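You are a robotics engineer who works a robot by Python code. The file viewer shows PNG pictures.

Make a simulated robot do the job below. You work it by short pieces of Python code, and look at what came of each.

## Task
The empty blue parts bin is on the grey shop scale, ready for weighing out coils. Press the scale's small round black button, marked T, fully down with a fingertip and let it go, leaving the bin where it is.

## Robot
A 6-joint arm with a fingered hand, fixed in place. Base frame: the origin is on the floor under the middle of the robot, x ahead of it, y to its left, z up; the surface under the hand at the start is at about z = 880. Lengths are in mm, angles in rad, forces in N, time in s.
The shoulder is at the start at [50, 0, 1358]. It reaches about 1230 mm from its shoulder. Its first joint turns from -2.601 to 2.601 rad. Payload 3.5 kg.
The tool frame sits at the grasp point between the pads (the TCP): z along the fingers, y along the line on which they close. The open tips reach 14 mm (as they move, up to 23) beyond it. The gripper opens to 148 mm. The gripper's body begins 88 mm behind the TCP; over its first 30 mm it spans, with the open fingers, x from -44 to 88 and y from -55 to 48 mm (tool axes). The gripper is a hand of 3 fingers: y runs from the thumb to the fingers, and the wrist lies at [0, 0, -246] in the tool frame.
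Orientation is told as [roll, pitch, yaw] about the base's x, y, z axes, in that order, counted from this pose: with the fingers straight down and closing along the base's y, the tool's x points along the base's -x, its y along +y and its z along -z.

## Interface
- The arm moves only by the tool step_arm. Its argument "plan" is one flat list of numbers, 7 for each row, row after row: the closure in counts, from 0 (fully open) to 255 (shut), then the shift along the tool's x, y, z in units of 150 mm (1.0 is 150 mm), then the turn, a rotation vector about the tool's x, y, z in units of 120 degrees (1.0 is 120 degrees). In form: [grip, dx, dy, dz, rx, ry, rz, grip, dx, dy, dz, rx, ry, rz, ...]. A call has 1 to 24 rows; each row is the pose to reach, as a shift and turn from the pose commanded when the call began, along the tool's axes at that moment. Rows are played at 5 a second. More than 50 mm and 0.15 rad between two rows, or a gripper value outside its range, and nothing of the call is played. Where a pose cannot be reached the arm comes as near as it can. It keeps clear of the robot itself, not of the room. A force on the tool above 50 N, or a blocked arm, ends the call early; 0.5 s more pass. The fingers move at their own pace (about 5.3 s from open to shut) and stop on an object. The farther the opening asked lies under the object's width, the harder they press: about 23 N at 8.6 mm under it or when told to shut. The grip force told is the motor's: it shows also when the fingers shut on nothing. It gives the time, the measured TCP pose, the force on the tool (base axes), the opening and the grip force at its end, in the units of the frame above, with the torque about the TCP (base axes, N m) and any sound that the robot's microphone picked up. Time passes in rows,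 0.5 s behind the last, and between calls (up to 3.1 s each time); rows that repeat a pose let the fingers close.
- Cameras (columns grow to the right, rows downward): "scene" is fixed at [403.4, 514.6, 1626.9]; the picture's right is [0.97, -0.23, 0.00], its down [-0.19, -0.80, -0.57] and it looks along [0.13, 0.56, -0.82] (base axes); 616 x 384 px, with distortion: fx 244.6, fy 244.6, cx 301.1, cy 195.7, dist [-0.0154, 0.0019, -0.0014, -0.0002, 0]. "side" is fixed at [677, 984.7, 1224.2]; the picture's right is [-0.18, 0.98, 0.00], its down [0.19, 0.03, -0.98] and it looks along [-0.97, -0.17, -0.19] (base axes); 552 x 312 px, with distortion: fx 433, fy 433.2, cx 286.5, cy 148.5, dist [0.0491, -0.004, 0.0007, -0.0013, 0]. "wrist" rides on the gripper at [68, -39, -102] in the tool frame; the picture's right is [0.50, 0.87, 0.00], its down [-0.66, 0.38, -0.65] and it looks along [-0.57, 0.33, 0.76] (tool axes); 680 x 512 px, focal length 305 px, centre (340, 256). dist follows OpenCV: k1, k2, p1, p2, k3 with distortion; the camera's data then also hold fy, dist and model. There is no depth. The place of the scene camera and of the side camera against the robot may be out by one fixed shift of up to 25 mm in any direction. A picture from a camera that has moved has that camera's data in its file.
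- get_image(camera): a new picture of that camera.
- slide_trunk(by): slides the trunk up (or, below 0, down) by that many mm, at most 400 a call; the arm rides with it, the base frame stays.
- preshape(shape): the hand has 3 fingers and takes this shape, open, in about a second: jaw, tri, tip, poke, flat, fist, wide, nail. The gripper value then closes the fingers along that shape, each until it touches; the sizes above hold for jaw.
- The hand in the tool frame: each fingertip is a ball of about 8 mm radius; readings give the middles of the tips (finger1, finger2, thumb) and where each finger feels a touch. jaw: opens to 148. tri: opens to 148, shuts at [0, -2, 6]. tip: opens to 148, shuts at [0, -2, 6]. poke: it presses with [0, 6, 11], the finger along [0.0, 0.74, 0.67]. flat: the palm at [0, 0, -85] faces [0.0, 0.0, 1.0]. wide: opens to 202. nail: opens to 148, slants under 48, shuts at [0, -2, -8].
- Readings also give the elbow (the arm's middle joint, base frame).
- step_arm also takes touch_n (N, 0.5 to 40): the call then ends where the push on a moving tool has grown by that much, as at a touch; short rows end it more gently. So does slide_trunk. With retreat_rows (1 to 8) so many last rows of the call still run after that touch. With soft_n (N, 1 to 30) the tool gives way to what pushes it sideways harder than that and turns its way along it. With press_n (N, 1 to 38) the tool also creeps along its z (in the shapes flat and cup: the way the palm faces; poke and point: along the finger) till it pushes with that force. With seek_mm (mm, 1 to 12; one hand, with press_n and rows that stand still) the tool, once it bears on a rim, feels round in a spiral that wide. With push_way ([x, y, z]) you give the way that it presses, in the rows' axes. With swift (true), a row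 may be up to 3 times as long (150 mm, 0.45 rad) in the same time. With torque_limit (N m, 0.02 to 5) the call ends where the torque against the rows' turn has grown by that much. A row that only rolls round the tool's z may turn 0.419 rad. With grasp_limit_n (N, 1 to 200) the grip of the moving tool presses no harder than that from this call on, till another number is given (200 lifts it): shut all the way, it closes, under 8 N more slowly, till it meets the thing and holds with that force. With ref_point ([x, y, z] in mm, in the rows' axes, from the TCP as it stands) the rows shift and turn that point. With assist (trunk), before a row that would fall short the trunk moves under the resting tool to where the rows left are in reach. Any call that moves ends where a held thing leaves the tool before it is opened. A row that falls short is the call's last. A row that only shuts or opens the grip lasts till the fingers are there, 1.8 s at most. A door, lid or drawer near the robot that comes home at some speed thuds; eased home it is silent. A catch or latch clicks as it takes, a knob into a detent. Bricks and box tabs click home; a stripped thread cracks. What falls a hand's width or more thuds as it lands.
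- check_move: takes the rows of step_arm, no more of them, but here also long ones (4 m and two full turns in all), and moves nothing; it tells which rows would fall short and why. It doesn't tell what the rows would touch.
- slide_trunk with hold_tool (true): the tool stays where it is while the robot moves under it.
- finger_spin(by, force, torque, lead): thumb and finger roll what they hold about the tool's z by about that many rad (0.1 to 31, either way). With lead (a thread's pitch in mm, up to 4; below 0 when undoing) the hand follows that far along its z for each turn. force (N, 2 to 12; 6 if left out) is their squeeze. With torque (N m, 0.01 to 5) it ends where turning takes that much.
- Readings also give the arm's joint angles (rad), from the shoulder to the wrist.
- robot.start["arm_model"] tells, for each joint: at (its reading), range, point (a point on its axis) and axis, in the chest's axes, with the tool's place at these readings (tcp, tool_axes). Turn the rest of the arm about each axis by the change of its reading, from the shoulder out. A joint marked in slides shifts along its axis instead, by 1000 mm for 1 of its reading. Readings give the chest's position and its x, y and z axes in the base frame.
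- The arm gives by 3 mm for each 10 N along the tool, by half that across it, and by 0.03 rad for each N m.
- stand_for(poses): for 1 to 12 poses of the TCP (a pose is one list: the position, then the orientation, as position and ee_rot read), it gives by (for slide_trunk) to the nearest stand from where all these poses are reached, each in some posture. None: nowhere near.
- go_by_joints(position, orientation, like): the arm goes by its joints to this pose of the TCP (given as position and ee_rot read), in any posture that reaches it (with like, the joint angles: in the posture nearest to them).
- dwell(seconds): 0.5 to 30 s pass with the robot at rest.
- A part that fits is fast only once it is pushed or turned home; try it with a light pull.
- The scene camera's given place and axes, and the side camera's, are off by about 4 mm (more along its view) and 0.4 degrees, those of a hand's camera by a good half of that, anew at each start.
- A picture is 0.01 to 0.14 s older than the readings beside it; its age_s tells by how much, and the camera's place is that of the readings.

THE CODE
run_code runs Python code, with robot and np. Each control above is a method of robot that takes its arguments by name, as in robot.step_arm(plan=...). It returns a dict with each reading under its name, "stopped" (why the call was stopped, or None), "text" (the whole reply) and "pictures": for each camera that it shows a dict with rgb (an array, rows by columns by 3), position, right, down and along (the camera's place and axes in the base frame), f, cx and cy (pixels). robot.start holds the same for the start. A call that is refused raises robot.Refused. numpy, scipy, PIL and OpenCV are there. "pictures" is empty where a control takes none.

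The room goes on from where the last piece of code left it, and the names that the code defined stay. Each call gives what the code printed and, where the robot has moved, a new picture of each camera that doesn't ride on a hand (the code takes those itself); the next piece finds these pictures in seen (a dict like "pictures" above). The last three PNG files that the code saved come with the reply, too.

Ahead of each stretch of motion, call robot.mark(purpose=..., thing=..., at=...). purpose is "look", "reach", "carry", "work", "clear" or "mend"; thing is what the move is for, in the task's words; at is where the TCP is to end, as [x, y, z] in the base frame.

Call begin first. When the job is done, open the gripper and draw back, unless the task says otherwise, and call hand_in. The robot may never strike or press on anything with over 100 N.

Request:
begin()

```text
The code runs in /workdir/runs/start0.
t: 0.0
position: [129.9, 723.8, 1113.0]
ee_rot: [0.0, 0.0, 0.0]
wrist_force: [0.8, 0.4, -0.8]
torque: [0.0, 0.01, 0.0]
opening: 147.9
gripper_force: 0.1
shape: jaw
fingertips: [[71.5, 41.1, 6.1], [-70.4, 41.9, 6.4], [0.4, -81.9, 5.4]]
joint angles: [-1.463, 0.0, 0.127, 0.161, 0.0, -1.571, -0.108]
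elbow: [117.5, 624.7, 1358.6]
trunk travel left (down, up): [-873.0, 97.0]
chest position: [-0.7, 0.2, 1358.9]
chest axes: [[1.0, -0.0002, 0.0001], [0.0002, 1.0, -0.0002], [-0.0001, 0.0002, 1.0]]
at 0 s; pictures: scene, side
```

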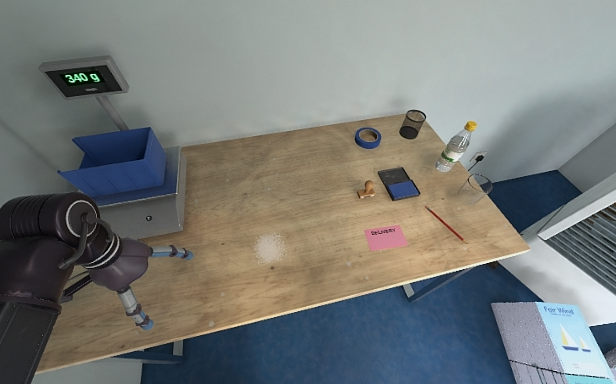

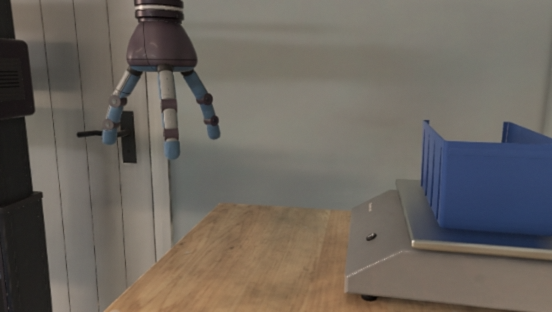

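```python
from PIL import Image
import cv2
print(robot.start.keys())
P={}
for c in ['scene','side','wrist']:
    r=robot.get_image(camera=c)
    P[c]=r['pictures'][c]
    print(c,{k:v for k,v in P[c].items() if k!='rgb'})
Image.fromarray(P['wrist']['rgb']).resize((1360,1024),Image.LANCZOS).save('w.png')
Image.fromarray(P['scene']['rgb']).crop((30,40,230,280)).resize((1000,1200),Image.LANCZOS).save('sc.png')
Image.fromarray(P['side']['rgb']).crop((320,160,480,312)).resize((1120,1064),Image.LANCZOS).save('si.png')
print(robot.start['arm_model'])
```

```text
dict_keys(['stopped', 'text', 't', 'position', 'ee_rot', 'wrist_force', 'torque', 'opening', 'gripper_force', 'shape', 'fingertips', 'joint angles', 'elbow', 'trunk travel left (down, up)', 'chest position', 'chest axes', 'pictures', 'arm_model'])
scene {'position': array([ 403.4,  514.6, 1626.9]), 'right': array([ 0.9736, -0.2284,  0.    ]), 'down': array([-0.1872, -0.7977, -0.5733]), 'along': array([ 0.1309,  0.5581, -0.8194]), 'f': 244.6, 'cx': 301.1, 'cy': 195.7, 'fy': 244.6, 'dist': array([-0.0154,  0.0019, -0.0014, -0.0002,  0.    ]), 'model': 'radial', 'age_s': 0.092}
side {'position': array([ 677. ,  984.7, 1224.2]), 'right': array([-0.1768,  0.9842,  0.    ]), 'down': array([ 0.1878,  0.0337, -0.9816]), 'along': array([-0.9662, -0.1736, -0.1908]), 'f': 433.0, 'cx': 286.5, 'cy': 148.5, 'fy': 433.2, 'dist': array([ 0.0491, -0.004 ,  0.0007, -0.0013,  0.    ]), 'model': 'radial', 'age_s': 0.074}
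wrist {'position': array([  62.3,  683. , 1214.2]), 'right': array([-0.4996,  0.8663,  0.    ]), 'down': array([0.6558, 0.3782, 0.6533]), 'along': array([ 0.566 ,  0.3264, -0.7571]), 'f': 305.4, 'cx': 340.0, 'cy': 256.0, 'age_s': 0.05}
{'at': [-1.46189, 0.0, 0.12758, 0.16005, 0.0, -1.5708, -0.10873], 'range': [[-2.56563, 2.56563], [0.0, 0.0], [0.0, 0.27925], [0.0, 0.27925], [-2.86234, 2.86234], [-2.00713, 2.00713], [-3.00197, 3.00197]], 'point': [[50.1, -0.2, -109.9], [50.1, -0.2, 0.1], [98.7, 444.7, 0.1], [118.3, 623.7, 0.2], [118.3, 623.7, 0.2], [129.2, 723.1, 0.2], [129.2, 723.1, -64.8]], 'axis': [[-0.0001, 0.0002, -1.0], [0.0, 0.0, 0.0], [0.1087, 0.9941, 0.0002], [0.1087, 0.9941, 0.0002], [0.1087, 0.9941, 0.0002], [0.9941, -0.1087, 0.0], [0.0, 0.0001, -1.0]], 'slides': [False, False, True, True, False, False, False], 'tcp': [129.2, 723.1, -245.5], 'tool_axes': [[-1.0, 0.0002, 0.0], [0.0002, 1.0, 0.0001], [0.0, 0.0001, -1.0]]}
at 0 s; pictures: w.png, sc.png, si.png
```

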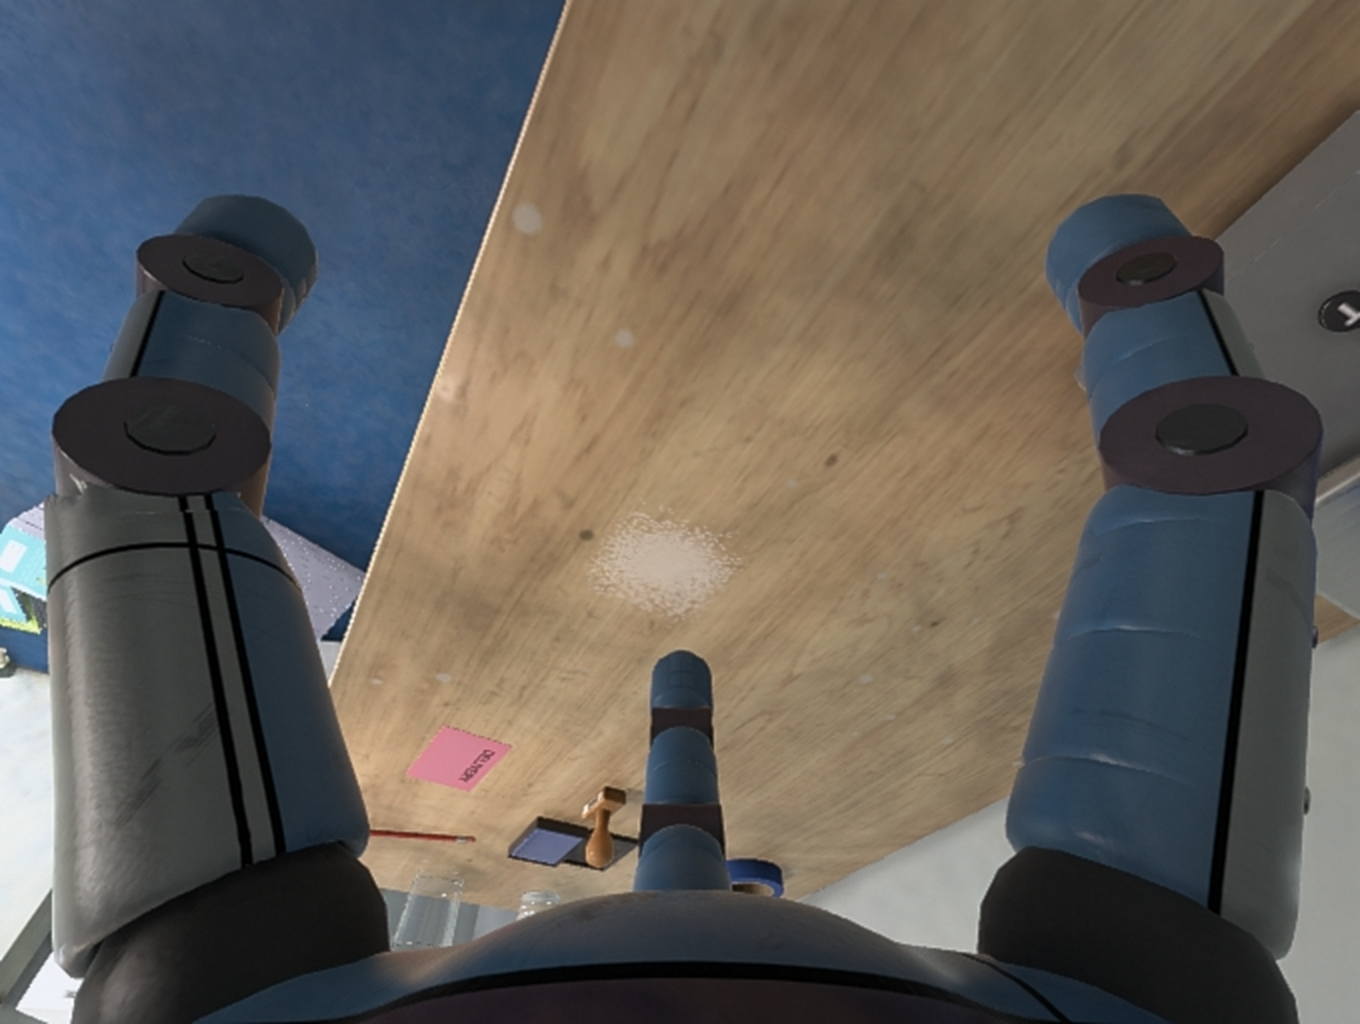

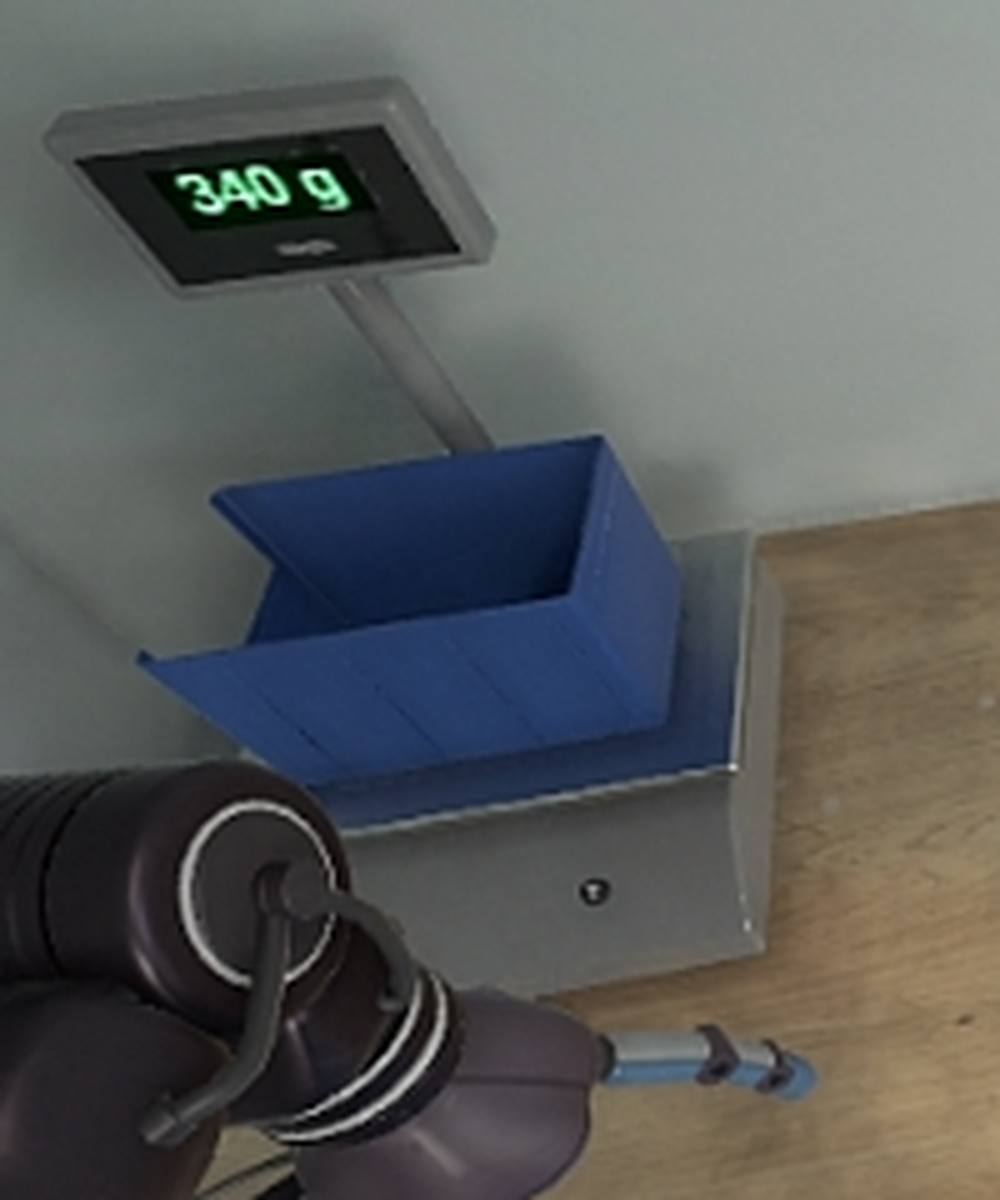

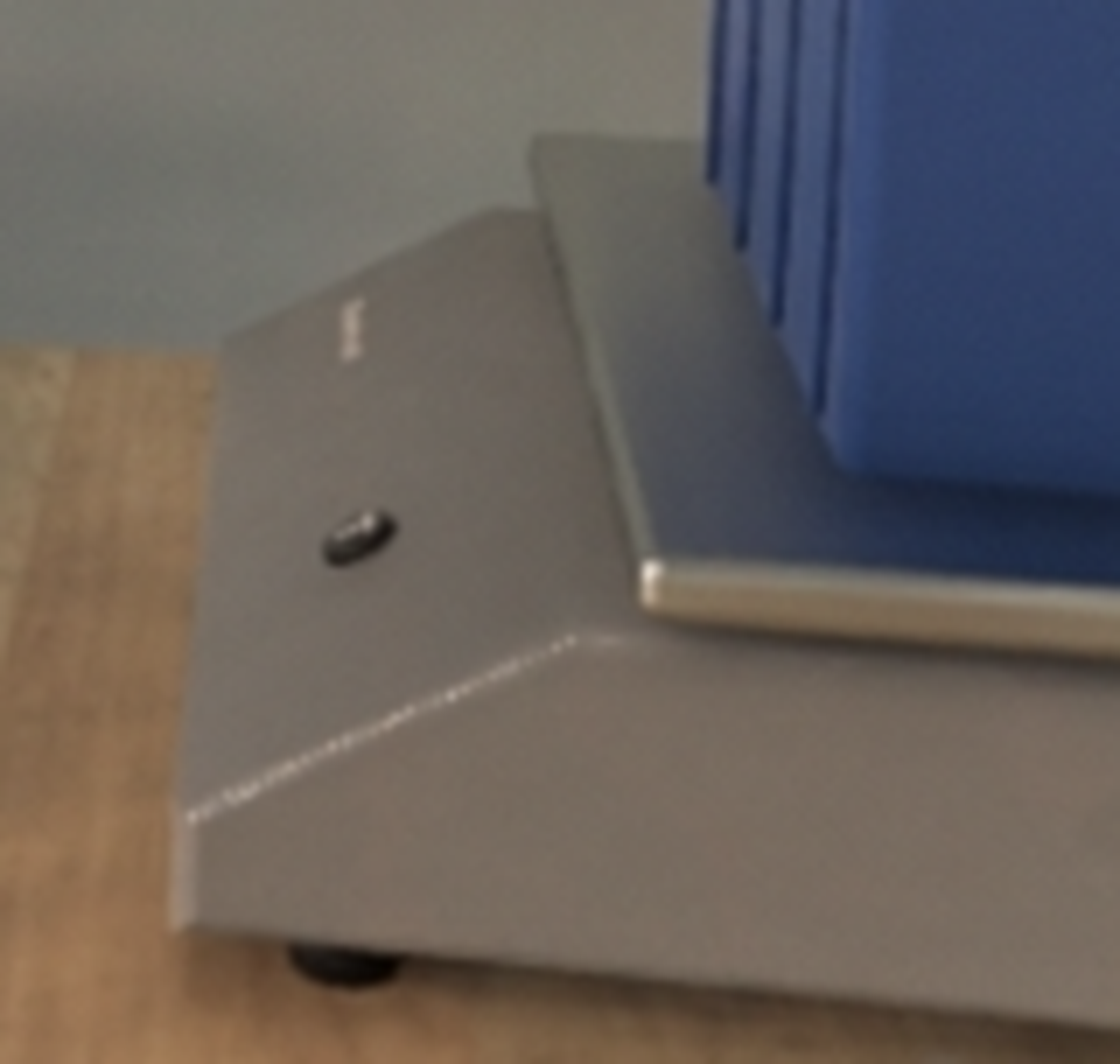

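```python
from scipy.spatial.transform import Rotation as Rot
def Kd(p):
    K=np.array([[p['f'],0,p['cx']],[0,p.get('fy',p['f']),p['cy']],[0,0,1.]])
    return K,np.array(p.get('dist',np.zeros(5)),float)
def Rc(p): return np.array([p['right'],p['down'],p['along']],float)
def ray(p,u,v):
    K,d=Kd(p)
    x=cv2.undistortPoints(np.array([[[u,v]]],float),K,d)[0,0]
    r=Rc(p).T@np.array([x[0],x[1],1]); return np.array(p['position'],float),r/np.linalg.norm(r)
def proj(p,X,sh=np.zeros(3)):
    K,d=Kd(p); c=Rc(p)@(np.array(X,float)-p['position']-sh)
    return cv2.projectPoints(c[None],np.zeros(3),np.zeros(3),K,d)[0][0,0]
def tri(rs):
    A=sum(np.eye(3)-np.outer(d,d) for o,d in rs); b=sum((np.eye(3)-np.outer(d,d))@o for o,d in rs)
    X=np.linalg.solve(A,b); return X,[round(float(np.linalg.norm(np.cross(X-o,d))),1) for o,d in rs]
R0=np.diag([-1.,1,-1])
def Rt(rpy): return Rot.from_euler('xyz',rpy).as_matrix()@R0
s=robot.start
tips=[np.array(s['position'])+Rt(s['ee_rot'])@np.array(t) for t in s['fingertips']]
for t in tips: print(t,proj(P['scene'],t),proj(P['side'],t),proj(P['wrist'],t))
sc=lambda x,y:(30+x/5-.5,40+y/5-.5)
si=lambda x,y:(320+x/7-.5,160+y/7-.5)
a=ray(P['scene'],*sc(594,890));b=ray(P['side'],*si(357,531));c=ray(P['wrist'],1345/2-.5,311/2-.5)
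print(tri([a,b]),tri([a,c]),tri([b,c]),tri([a,b,c]))
for n,A,B in [('lowcorner',(748,930),(188,820)),('plate',(733,768),(650,568)),('bottom',(765,948),(180,930)),('top slope',(730,805),(578,638))]:
    print(n,tri([ray(P['scene'],*sc(*A)),ray(P['side'],*si(*B))]))
print('bin',tri([ray(P['scene'],*sc(572,598)),ray(P['side'],444,143)]),tri([ray(P['scene'],*sc(142,657)),ray(P['side'],425,121)]))
def crop(p,box,k,name,pts=[]):
    im=np.array(Image.fromarray(p['rgb']).crop(box).resize(((box[2]-box[0])*k,(box[3]-box[1])*k),Image.LANCZOS))
    for q in pts:
        cv2.drawMarker(im,(int((q[0]+.5-box[0])*k),int((q[1]+.5-box[1])*k)),(255,0,0),cv2.MARKER_CROSS,14,1)
    Image.fromarray(im).save(name)
crop(P['scene'],(110,230,210,340),9,'sc.png',[proj(P['scene'],t) for t in tips])
crop(P['side'],(90,90,240,170),8,'si.png',[proj(P['side'],t) for t in tips])
crop(P['wrist'],(600,100,680,200),9,'w.png')
```

```text
[  58.4  764.9 1106.9] [118.24734209 271.30224793] [216.00486371 142.94485235] [550.50340123 135.637565  ]
[ 200.3  765.7 1106.6] [186.06762652 256.92607417] [176.96229702 163.9865083 ] [344.41686422 340.27477318]
[ 129.5  641.9 1107.6] [145.79159858 325.37390245] [114.38861641 148.60549828] [139.4154162 136.7823613]
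(array([ 20.74283628, 999.41294364, 959.15102295]), [1.8, 1.8]) (array([   5.11653807, 1018.56600141,  929.02302238]), [0.5, 0.5]) (array([  7.92635924, 998.35922114, 951.43396263]), [4.5, 4.5]) (array([  12.28524048, 1000.03699927,  951.70828207]), [5.9, 5.1, 6.5])
lowcorner (array([105.11545782, 966.39273591, 929.817943  ]), [1.5, 1.5])
plate (array([ 116.63318619, 1050.38593492,  993.65961312]), [2.9, 2.9])
bottom (array([106.6851921 , 965.2151345 , 906.61674535]), [1.7, 1.7])
top slope (array([ 106.78981556, 1038.25608466,  973.59969603]), [3.9, 3.9])
bin (array([  76.69214719, 1089.25352639, 1118.95947348]), [2.1, 2.1]) (array([-150.12999724, 1094.2434296 , 1120.48819011]), [1.1, 1.1])
at 0 s; pictures: sc.png, si.png, w.png
```

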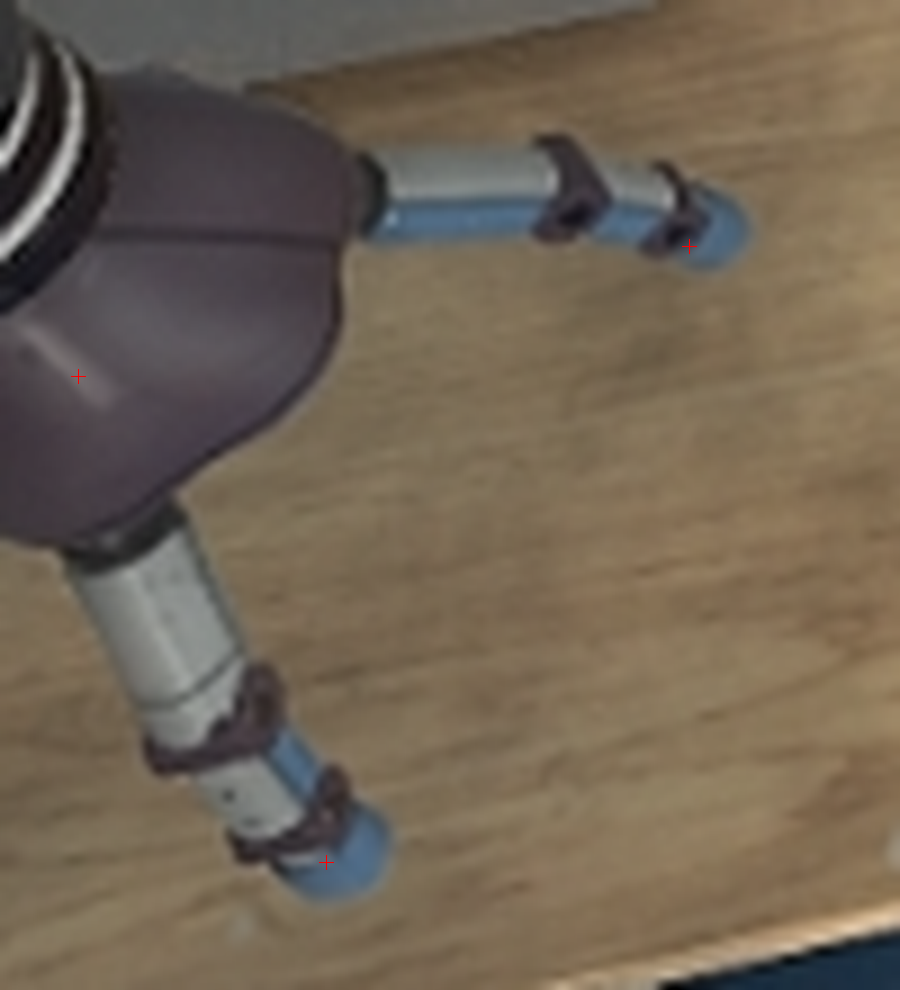

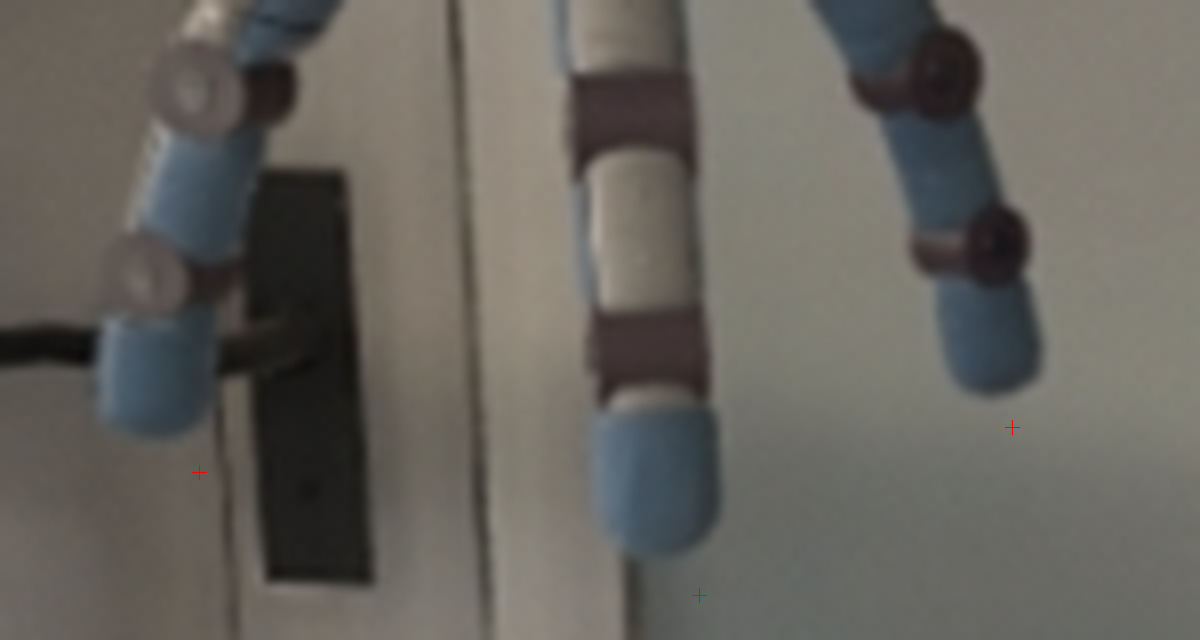

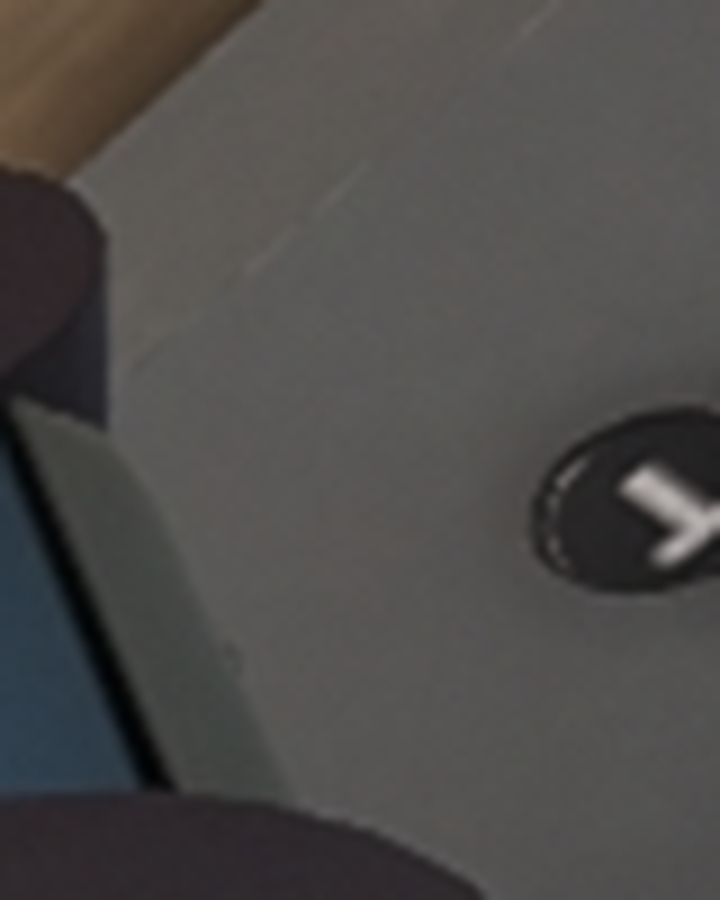

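```python
from scipy.optimize import least_squares
obs=[('side',0,(90+990/8-.5,90+346/8-.5)),('side',1,(90+657/8-.5,90+497/8-.5)),('side',2,(90+155/8-.5,90+386/8-.5)),
('scene',1,(110+708/9-.5,230+228/9-.5)),('scene',2,(110+337/9-.5,230+852/9-.5))]
bo={'scene':sc(594,889),'side':si(357,529),'wrist':(600+672/9-.5,100+502/9-.5)}
def res(x):
    S={'scene':x[0:3]+x[3:6],'side':x[0:3]+x[6:9],'wrist':np.zeros(3)}
    r=[]
    for c,i,q in obs: r+=list((proj(P[c],tips[i],S[c])-q)/1.0)
    for c,q in bo.items(): r+=list((proj(P[c],x[9:12],S[c])-q)/(4 if c=='wrist' else 1.0))
    r+=list(x[3:9]/5)+list(x[:3]/20)
    return r
f=least_squares(res,np.r_[np.zeros(9),10,1000,950]);print(f.x.round(1),np.round(f.fun,1))
B=f.x[9:12]
# slope
d=np.array([106.8,1038.3,973.6])-np.array([105.1,966.4,929.8]);print(np.degrees(np.arctan2(d[2],d[1])))
def onx(p,uv,x):
    o,d=ray(p,*uv);return o+d*(x-o[0])/d[0]
def onz(p,uv,z):
    o,d=ray(p,*uv);return o+d*(z-o[2])/d[2]
a=onx(P['side'],si(188,820),106);b=onx(P['side'],si(578,638),107);print(a,b,np.degrees(np.arctan2((b-a)[2],(b-a)[1])))
print(onz(P['side'],si(222,342),a[2]),onz(P['side'],si(490,208),b[2]))
print(onz(P['scene'],sc(733,768),993),onz(P['scene'],sc(345,835),993),onz(P['scene'],sc(752,530),993))
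```

```text
[-8.6000e+00  1.8000e+00 -1.4600e+01 -9.0000e-01  2.0000e-01  1.2000e+00
  4.0000e-01 -1.0000e-01 -2.1000e+00  8.6000e+00  1.0027e+03  9.4280e+02] [-0.5  0.1  0.3  0.   0.   0.  -0.  -0.2  0.3  0.2 -0.6  0.   0.1 -0.
 -0.6  0.2 -0.2  0.   0.2  0.1 -0.  -0.4 -0.4  0.1 -0.7]
31.34891282532665
[106.         967.48403079 931.405776  ] [ 107.         1040.95743797  976.68023961] 31.64146041425915
[-190.80677934  964.88389816  931.405776  ] [-190.10055445 1039.96000555  976.68023961]
[ 117.80539468 1047.16988109  993.        ] [-115.23606719 1048.94624096  993.        ] [ 119.05659683 1269.6421767   993.        ]
at 0 s; pictures: none, as the robot has not moved
```

```python
ang=np.radians(31.5); n=np.array([0,-np.sin(ang),np.cos(ang)])
def rows(p0,rpy0,poses,g=0):
    Ra=Rt(rpy0);out=[]
    for p,rpy in poses:
        d=Ra.T@(np.array(p)-np.array(p0))/150
        rv=Rot.from_matrix(Ra.T@Rt(rpy)).as_rotvec()/np.radians(120)
        out+=[g]+list(map(float,d))+list(map(float,rv))
    return out
for roll in [0,0.05,0.1,0.15]:
    rpy=[roll,0,0]
    tc=lambda h:B+n*(8+h)-Rt(rpy)@np.array([0,0,6.])
    print(roll,tc(40),tc(-8))
    print(robot.stand_for(poses=[list(map(float,tc(h)))+rpy for h in (40,-10)])['text'])
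    print(robot.check_move(plan=rows(s['position'],s['ee_rot'],[(tc(40),rpy),(tc(-10),rpy)]))['text'])
```

```text
0 [  8.64544099 977.65587708 989.69098849] [   8.64544099 1002.73580818  948.7642606 ]
by: None
would fall short: row 1, 2 (row 1: the arm can't take that pose from this posture; short by 305.0 mm and 0.0 rad; no clear posture reaches the last pose from here; with assist the robot looks for a place from which the rows are in reach)
fingertips at the last pose, as now bent (base frame): [[-63.0, 1044.0, 941.0], [79.0, 1044.0, 941.0], [8.0, 921.0, 941.0]]
0.05 [  8.64544099 977.35600206 989.68349005] [   8.64544099 1002.43593317  948.75676217]
by: None
would fall short: row 1, 2 (row 1: the arm can't take that pose from this posture; short by 304.0 mm and 0.035 rad; no clear posture reaches the last pose from here; with assist the robot looks for a place from which the rows are in reach)
fingertips at the last pose, as now bent (base frame): [[-63.0, 1044.0, 943.0], [79.0, 1044.0, 943.0], [8.0, 921.0, 937.0]]
0.1 [  8.64544099 977.05687658 989.66101348] [   8.64544099 1002.13680768  948.7342856 ]
by: None
would fall short: row 1, 2 (row 1: the arm can't take that pose from this posture; short by 304.0 mm and 0.105 rad; no clear posture reaches the last pose from here; with assist the robot looks for a place from which the rows are in reach)
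fingertips at the last pose, as now bent (base frame): [[-63.0, 1044.0, 945.0], [79.0, 1044.0, 945.0], [8.0, 922.0, 933.0]]
0.15 [  8.64544099 976.75924828 989.62361496] [   8.64544099 1001.83917939  948.69688707]
by: None
would fall short: row 1, 2 (row 1: the arm can't take that pose from this posture; short by 304.0 mm and 0.14 rad; no clear posture reaches the last pose from here; with assist the robot looks for a place from which the rows are in reach)
fingertips at the last pose, as now bent (base frame): [[-63.0, 1044.0, 947.0], [79.0, 1044.0, 947.0], [8.0, 922.0, 929.0]]
at 0 s; pictures: scene, side
```

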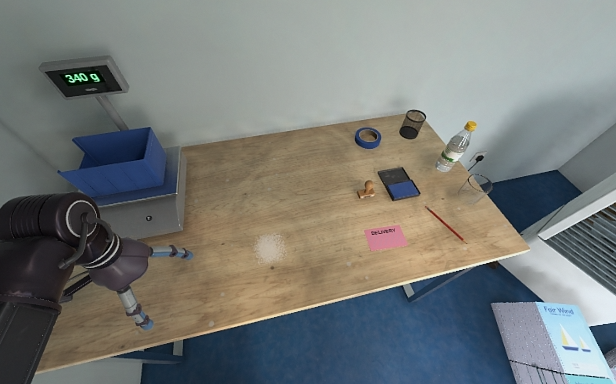

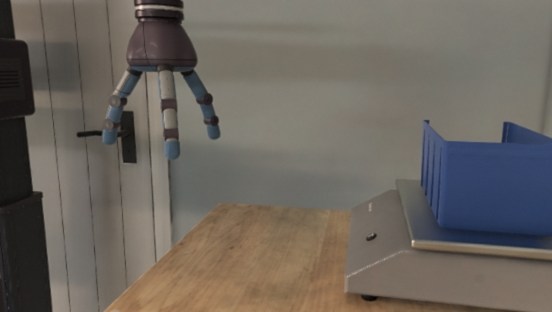

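```python
for roll in [0,0.1,0.2,0.3,0.5]:
    rpy=[roll,0,0]
    tc=lambda h:B+n*(8+h)-Rt(rpy)@np.array([0,0,6.])
    print(roll,[robot.stand_for(poses=[list(map(float,tc(h)))+rpy for h in hs])['text'] for hs in [(40,),(0,),(-10,),(10,-5),(20,-8)]])
p0=np.array(s['position'])
for d in [(0,40,0),(0,0,-10),(0,0,-30),(0,0,-50),(0,0,-80),(0,0,-120),(0,0,30),(-120,250,0),(-120,275,0)]:
    print(d,robot.check_move(plan=rows(p0,[0,0,0],[(p0+np.array(d)*k/8,[0,0,0]) for k in range(1,9)]))['text'].split('\n')[0])
```

```text
0 ['by: None', 'by: None', 'by: None', 'by: None', 'by: None']
0.1 ['by: None', 'by: None', 'by: None', 'by: None', 'by: None']
0.2 ['by: None', 'by: None', 'by: None', 'by: None', 'by: None']
0.3 ['by: None', 'by: None', 'by: None', 'by: None', 'by: None']
0.5 ['by: None', 'by: None', 'by: None', 'by: None', 'by: None']
(0, 40, 0) every row is in reach
(0, 0, -10) would fall short: row 3, 4, 5, 6, 7, 8 (row 3: the arm can't take that pose from this posture; short by 4.0 mm and 0.0 rad; no clear posture reaches the last pose from here; with assist the robot looks for a place from which the rows are in reach)
(0, 0, -30) would fall short: row 1, 2, 3, 4, 5, 6, 7, 8 (row 1: the arm can't take that pose from this posture; short by 4.0 mm and 0.0 rad; no clear posture reaches the last pose from here; with assist the robot looks for a place from which the rows are in reach)
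(0, 0, -50) would fall short: row 1, 2, 3, 4, 5, 6, 7, 8 (row 1: the arm can't take that pose from this posture; short by 6.0 mm and 0.0 rad; the last pose is in reach with the trunk moved by -50.0 mm; with assist the robot looks for a place from which the rows are in reach)
(0, 0, -80) would fall short: row 1, 2, 3, 4, 5, 6, 7, 8 (row 1: the arm can't take that pose from this posture; short by 10.0 mm and 0.0 rad; no clear posture reaches the last pose from here; with assist the robot looks for a place from which the rows are in reach)
(0, 0, -120) would fall short: row 1, 2, 3, 4, 5, 6, 7, 8 (row 1: the arm can't take that pose from this posture; short by 15.0 mm and 0.0 rad; no clear posture reaches the last pose from here; with assist the robot looks for a place from which the rows are in reach)
(0, 0, 30) would fall short: row 1, 2, 3, 4, 5, 6, 7, 8 (row 1: the arm can't take that pose from this posture; short by 4.0 mm and 0.0 rad; no clear posture reaches the last pose from here; with assist the robot looks for a place from which the rows are in reach)
(-120, 250, 0) every row is in reach
(-120, 275, 0) would fall short: row 8 (row 8: joint 2, 3 at its end (1 is at the shoulder); short by 7.0 mm and 0.0 rad; no clear posture reaches the last pose from here; with assist the robot looks for a place from which the rows are in reach)
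at 0 s; pictures: scene, side
```

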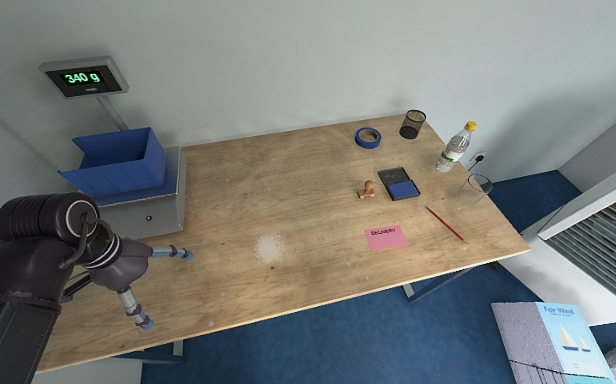

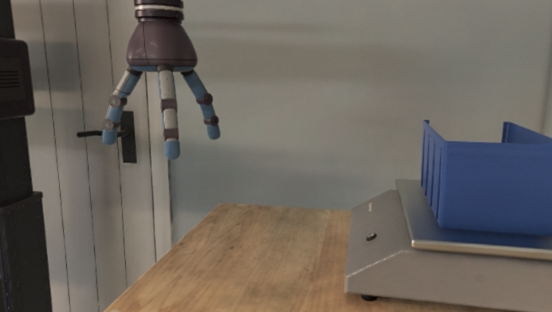

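```python
robot.mark(purpose="reach",thing="the scale's small round black button marked T",at=[130,724,978])
r=robot.preshape(shape='poke');print(r['text'])
P1={c:robot.get_image(camera=c)['pictures'][c] for c in ['scene','side','wrist']};r1=r
r=robot.slide_trunk(by=-135);print(r['text'])
P2={c:robot.get_image(camera=c)['pictures'][c] for c in ['scene','side','wrist']};r2=r
def tipsof(r): return [np.array(r['position'])+Rt(r['ee_rot'])@np.array(t) for t in r['fingertips']]
S={'scene':f.x[0:3]+f.x[3:6],'side':f.x[0:3]+f.x[6:9],'wrist':np.zeros(3)}
crop(P2['wrist'],(0,0,680,512),2,'w.png',[proj(P2['wrist'],t) for t in tipsof(r)])
crop(P2['side'],(90,110,260,270),6,'si.png',[proj(P2['side'],t,S['side']) for t in tipsof(r)])
```

```text
t: 1.6
position: [129.7, 723.8, 1113.0]
ee_rot: [0.0, 0.0, 0.0]
wrist_force: [-0.5, 0.3, -0.6]
torque: [-0.01, 0.0, 0.0]
opening: 0.0
gripper_force: 0.0
shape: poke
fingertips: [[13.9, 8.2, -28.7], [-14.7, 7.9, -30.4], [0.2, 5.6, 5.1]]
joint angles: [-1.463, 0.0, 0.127, 0.161, 0.0, -1.571, -0.108]
elbow: [117.5, 624.7, 1358.6]
trunk travel left (down, up): [-873.0, 97.0]
chest position: [-0.7, 0.2, 1358.9]
chest axes: [[1.0, 0.0, 0.0001], [0.0, 1.0, -0.0002], [-0.0001, 0.0002, 1.0]]
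t: 3.7
position: [129.6, 724.0, 976.8]
ee_rot: [0.0, 0.0, 0.0]
wrist_force: [0.1, -1.5, 1.1]
torque: [-0.02, -0.02, 0.0]
opening: 0.0
gripper_force: 0.1
shape: poke
fingertips: [[16.2, 9.5, -33.8], [-14.7, 9.1, -32.5], [0.1, -0.6, 6.4]]
joint angles: [-1.461, 0.0, 0.127, 0.161, 0.0, -1.571, -0.108]
elbow: [119.5, 624.1, 1223.0]
trunk travel left (down, up): [-738.0, 232.0]
chest position: [-0.6, -1.0, 1222.7]
chest axes: [[1.0, 0.0, 0.0001], [0.0, 1.0, -0.0001], [-0.0001, 0.0001, 1.0]]
at 4 s; pictures: scene, side, w.png, si.png
```

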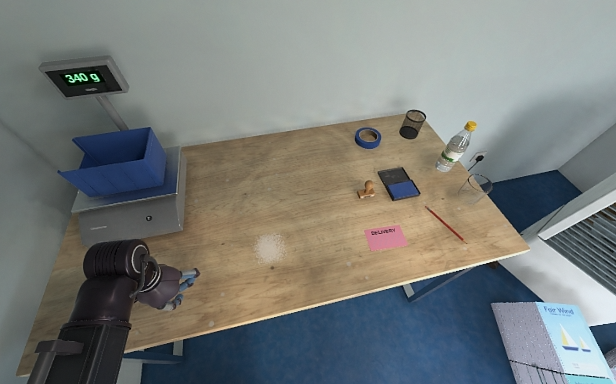

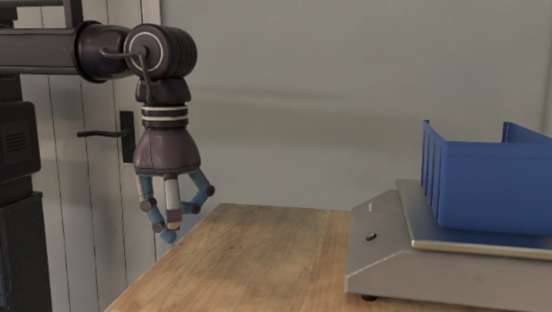

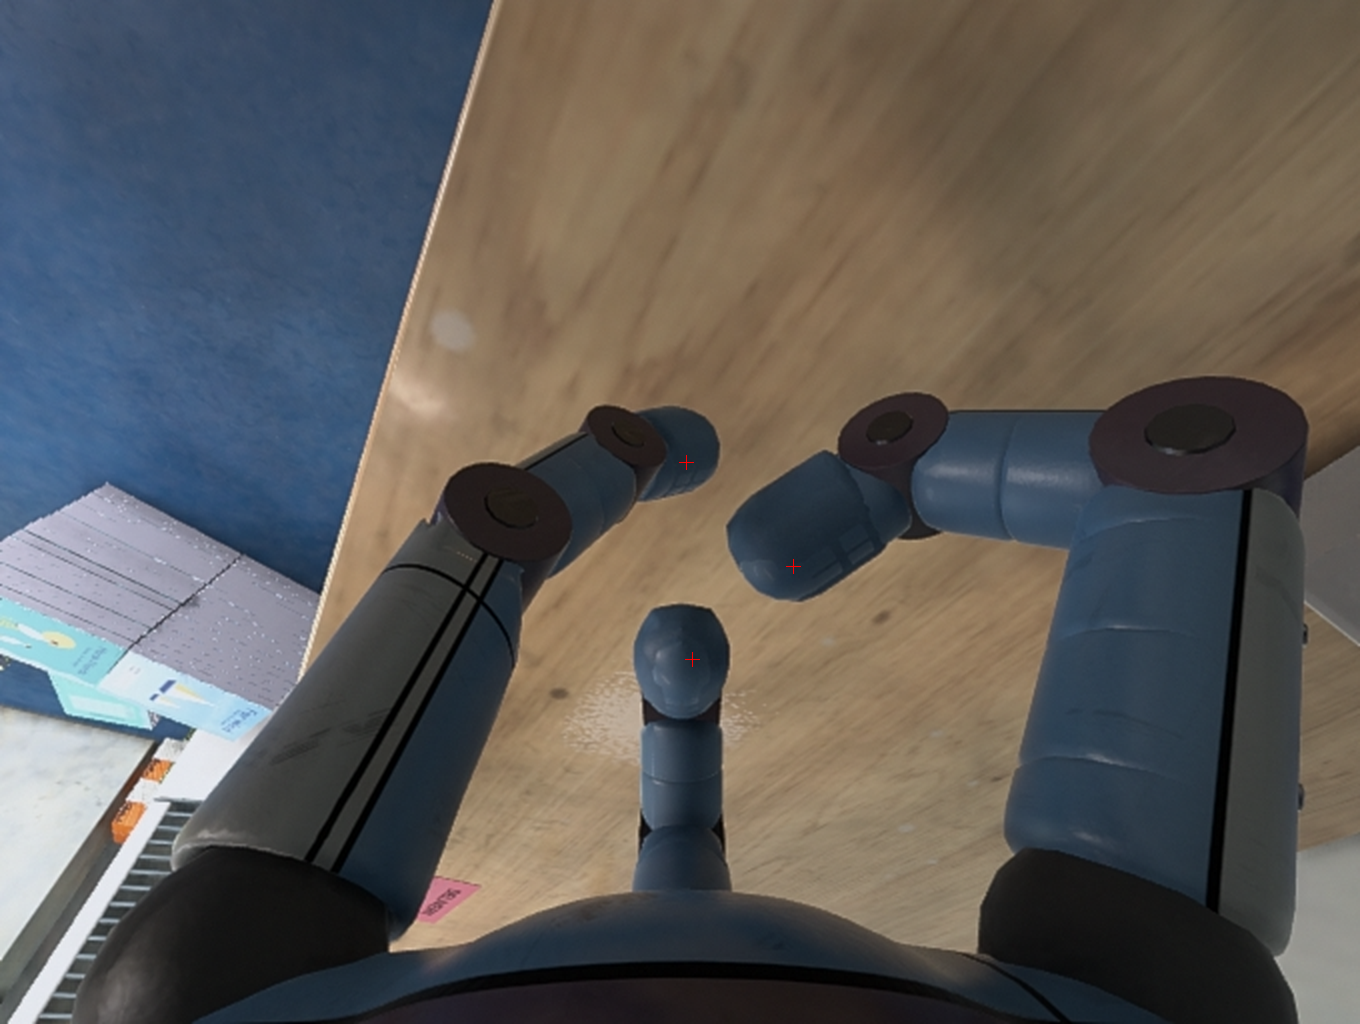

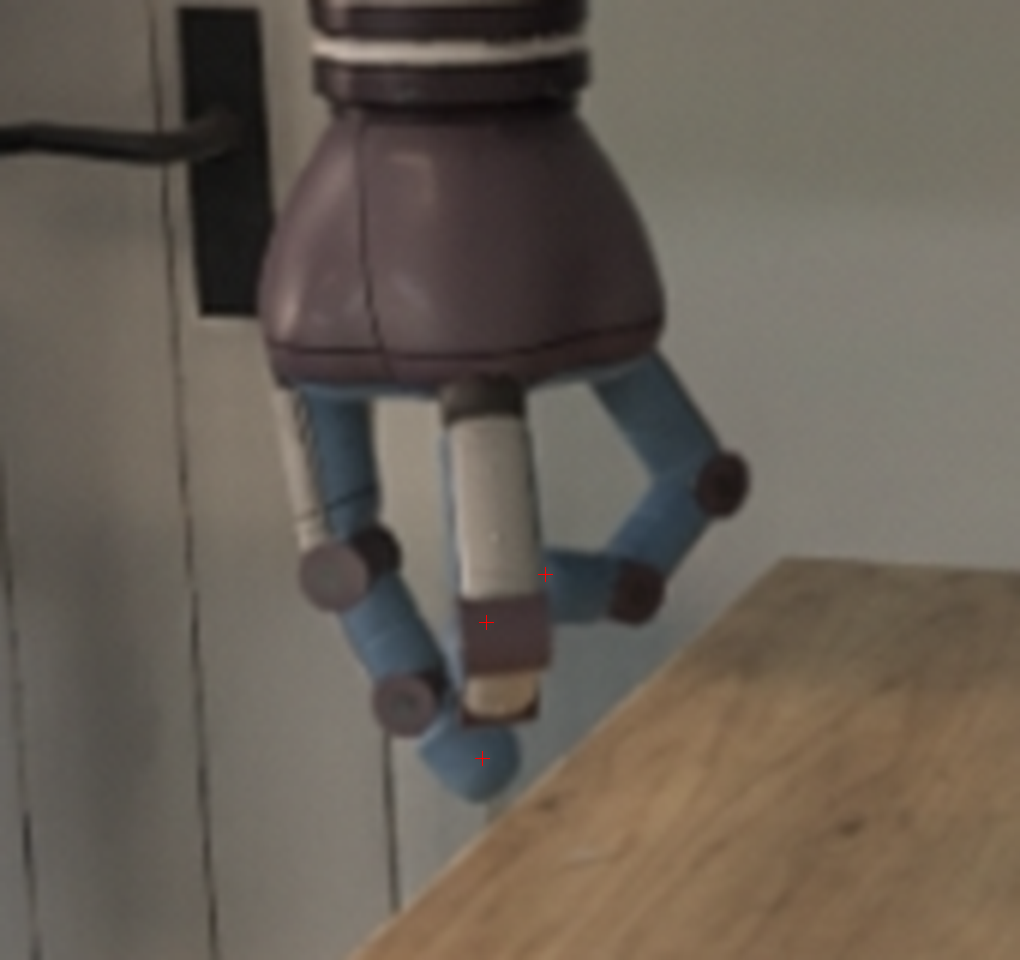

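```python
p0=np.array(r['position']);roll=0.08
goal=np.array([9.,972.,p0[2]])
N=12;poses=[]
for k in range(1,N+1):
    u=k/N;w=u*u*(3-2*u)
    wx=1-(1-w)**1.6
    p=np.array([p0[0]+(goal[0]-p0[0])*wx,p0[1]+(goal[1]-p0[1])*w,p0[2]+246*(1-np.cos(roll*w))])
    poses.append((p,[roll*w,0,0]))
plan=rows(p0,[0,0,0],poses)
ck=robot.check_move(plan=plan)['text'];print(ck)
if ck.startswith('every row'):
    robot.mark(purpose="reach",thing="the scale's small round black button marked T",at=[float(v) for v in poses[-1][0]])
    r=robot.step_arm(plan=plan);print(r['text'])
    P3={c:robot.get_image(camera=c)['pictures'][c] for c in ['scene','side','wrist']};r3=r
    print({k:v for k,v in P3['wrist'].items() if k!='rgb'})
    crop(P3['wrist'],(0,0,680,512),2,'w.png',[proj(P3['wrist'],t) for t in tipsof(r)+[B]])
    crop(P3['side'],(300,150,440,290),7,'si.png',[proj(P3['side'],t,S['side']) for t in tipsof(r)+[B]])
```

```text
every row is in reach
fingertips at the last pose, as now bent (base frame): [[-7.0, 978.0, 1012.0], [25.0, 978.0, 1011.0], [9.0, 972.0, 973.0]]
t: 6.5
position: [7.4, 971.7, 978.8]
ee_rot: [0.075, -0.001, -0.002]
wrist_force: [-0.1, -0.4, -0.7]
torque: [-0.05, -0.01, -0.01]
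opening: 0.0
gripper_force: 0.1
shape: poke
fingertips: [[16.2, 9.5, -33.8], [-14.7, 9.1, -32.5], [0.1, -0.6, 6.4]]
joint angles: [-1.614, 0.0, 0.241, 0.272, -0.005, -1.492, 0.045]
elbow: [12.0, 851.2, 1224.7]
joints allow a turn about the tool's z of: [2.967, -2.967]
trunk travel left (down, up): [-738.0, 232.0]
chest position: [-0.6, -0.7, 1222.7]
chest axes: [[1.0, 0.0, 0.0001], [0.0, 1.0, -0.0003], [-0.0001, 0.0003, 1.0]]
{'position': array([ -58.9,  925.3, 1076.4]), 'right': array([-0.4989,  0.8642,  0.0662]), 'down': array([0.6548, 0.3258, 0.682 ]), 'along': array([ 0.5678,  0.3836, -0.7284]), 'f': 305.4, 'cx': 340.0, 'cy': 256.0, 'age_s': 0.031}
at 6 s; pictures: scene, side, w.png, si.png
```

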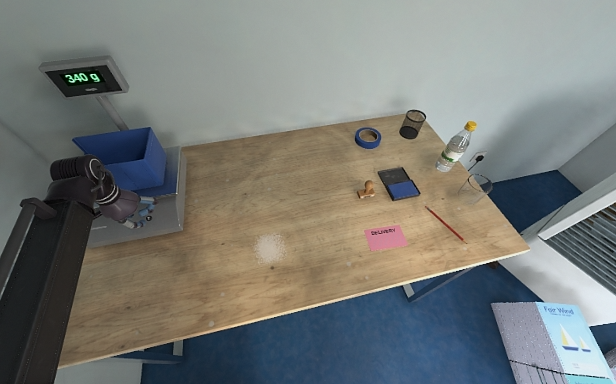

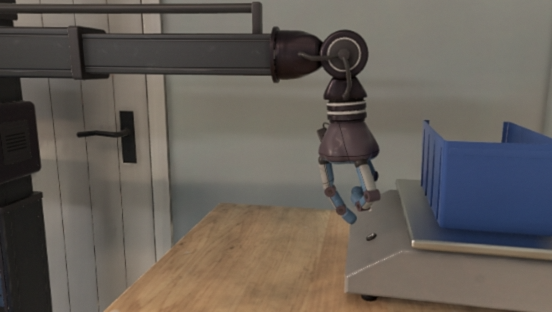

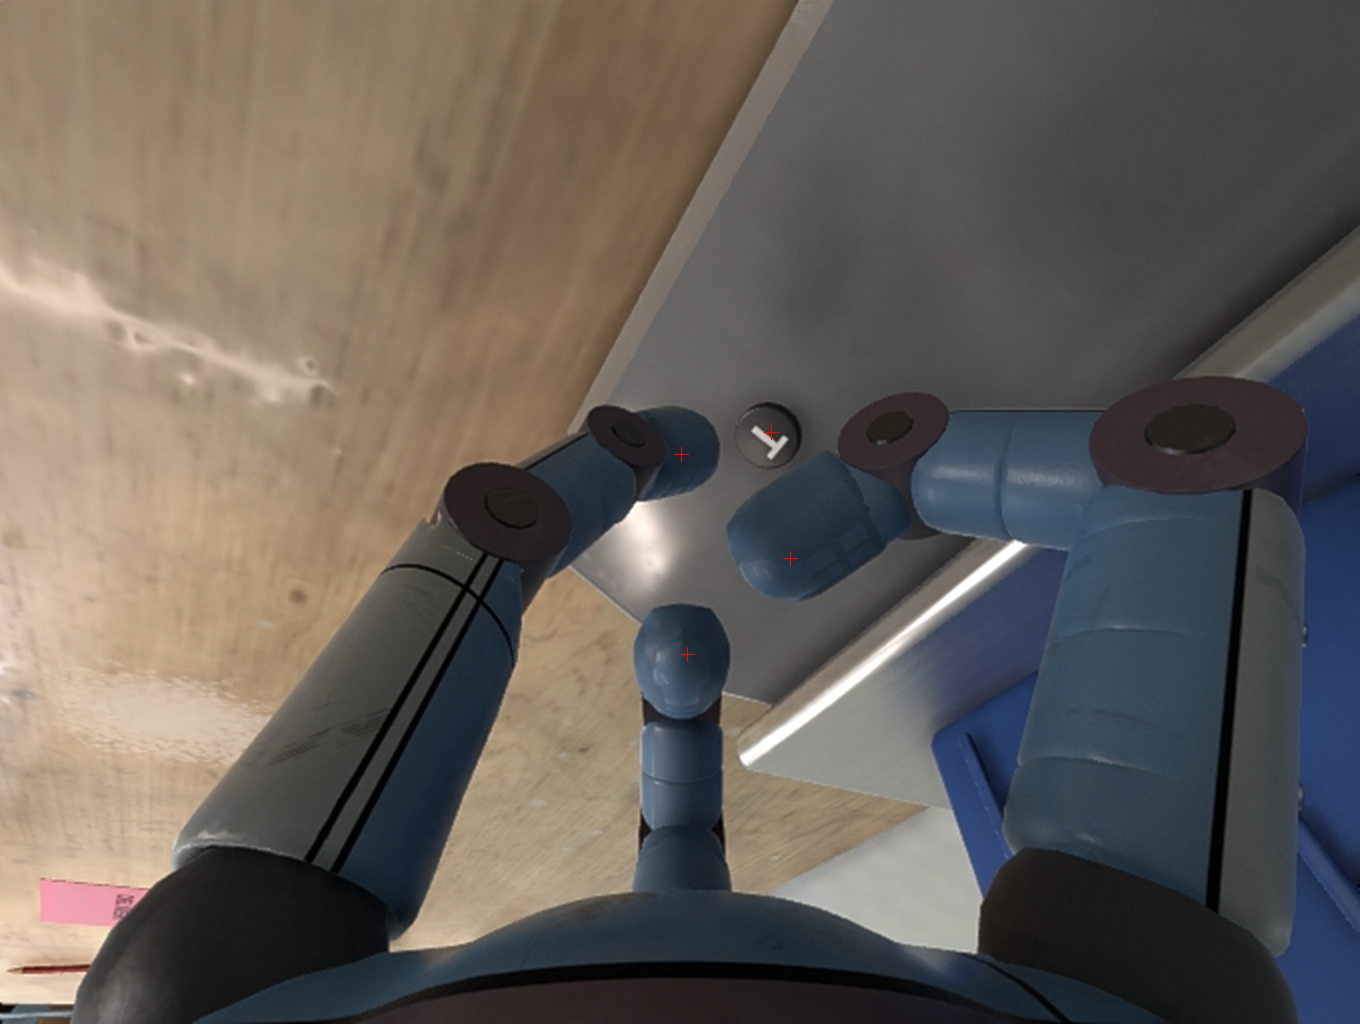

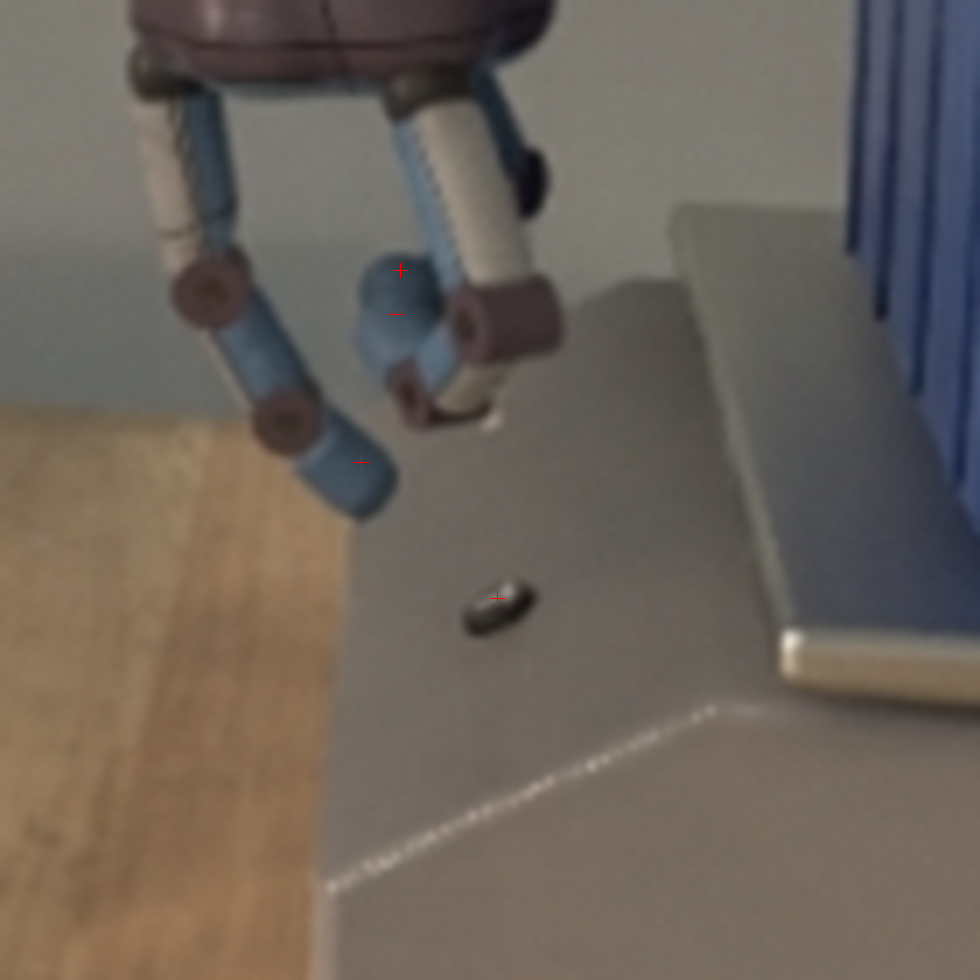

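```python
P3={c:robot.get_image(camera=c)['pictures'][c] for c in ['scene','side','wrist']}
q=robot.get_image(camera='wrist');print(q['text'])
def rS(c,p,u,v):
    o,d=ray(p,u,v);return o+S[c],d
s7=lambda x,y:(300+x/7-.5,150+y/7-.5)
Bt=tri([rS('wrist',P3['wrist'],768/2-.5,436.5/2-.5),rS('side',P3['side'],*s7(497,600))])
Tt=tri([rS('wrist',P3['wrist'],680/2-.5,452/2-.5),rS('side',P3['side'],*s7(358,477))])
print(Bt,Tt,Bt[0]-Tt[0],tipsof(r)[2])
print('wrist-wrist',tri([ray(P3['wrist'],768/2-.5,436.5/2-.5),ray(P['wrist'],*bo['wrist'])]))
print('diam',33/305.4*(Rc(P3['wrist'])@(Bt[0]-P3['wrist']['position']))[2])
crop(P3['wrist'],(290,170,430,270),8,'w.png',[proj(P3['wrist'],t) for t in (Bt[0],Tt[0])])
crop(P3['side'],(330,195,390,250),16,'si.png',[proj(P3['side'],t,S['side']) for t in (Bt[0],Tt[0])])
```

```text
taken
(array([   9.85745312, 1002.50331648,  943.03629895]), [0.0, 0.0]) (array([  8.50063352, 971.45715689, 969.63467696]), [0.7, 0.7]) [  1.35681959  31.04615959 -26.59837801] [  7.30618968 971.58142422 972.37293695]
wrist-wrist (array([   8.10030241, 1000.55392292,  945.91666905]), [0.3, 0.3])
diam 17.91528225091297
at 6 s; pictures: w.png, si.png
```

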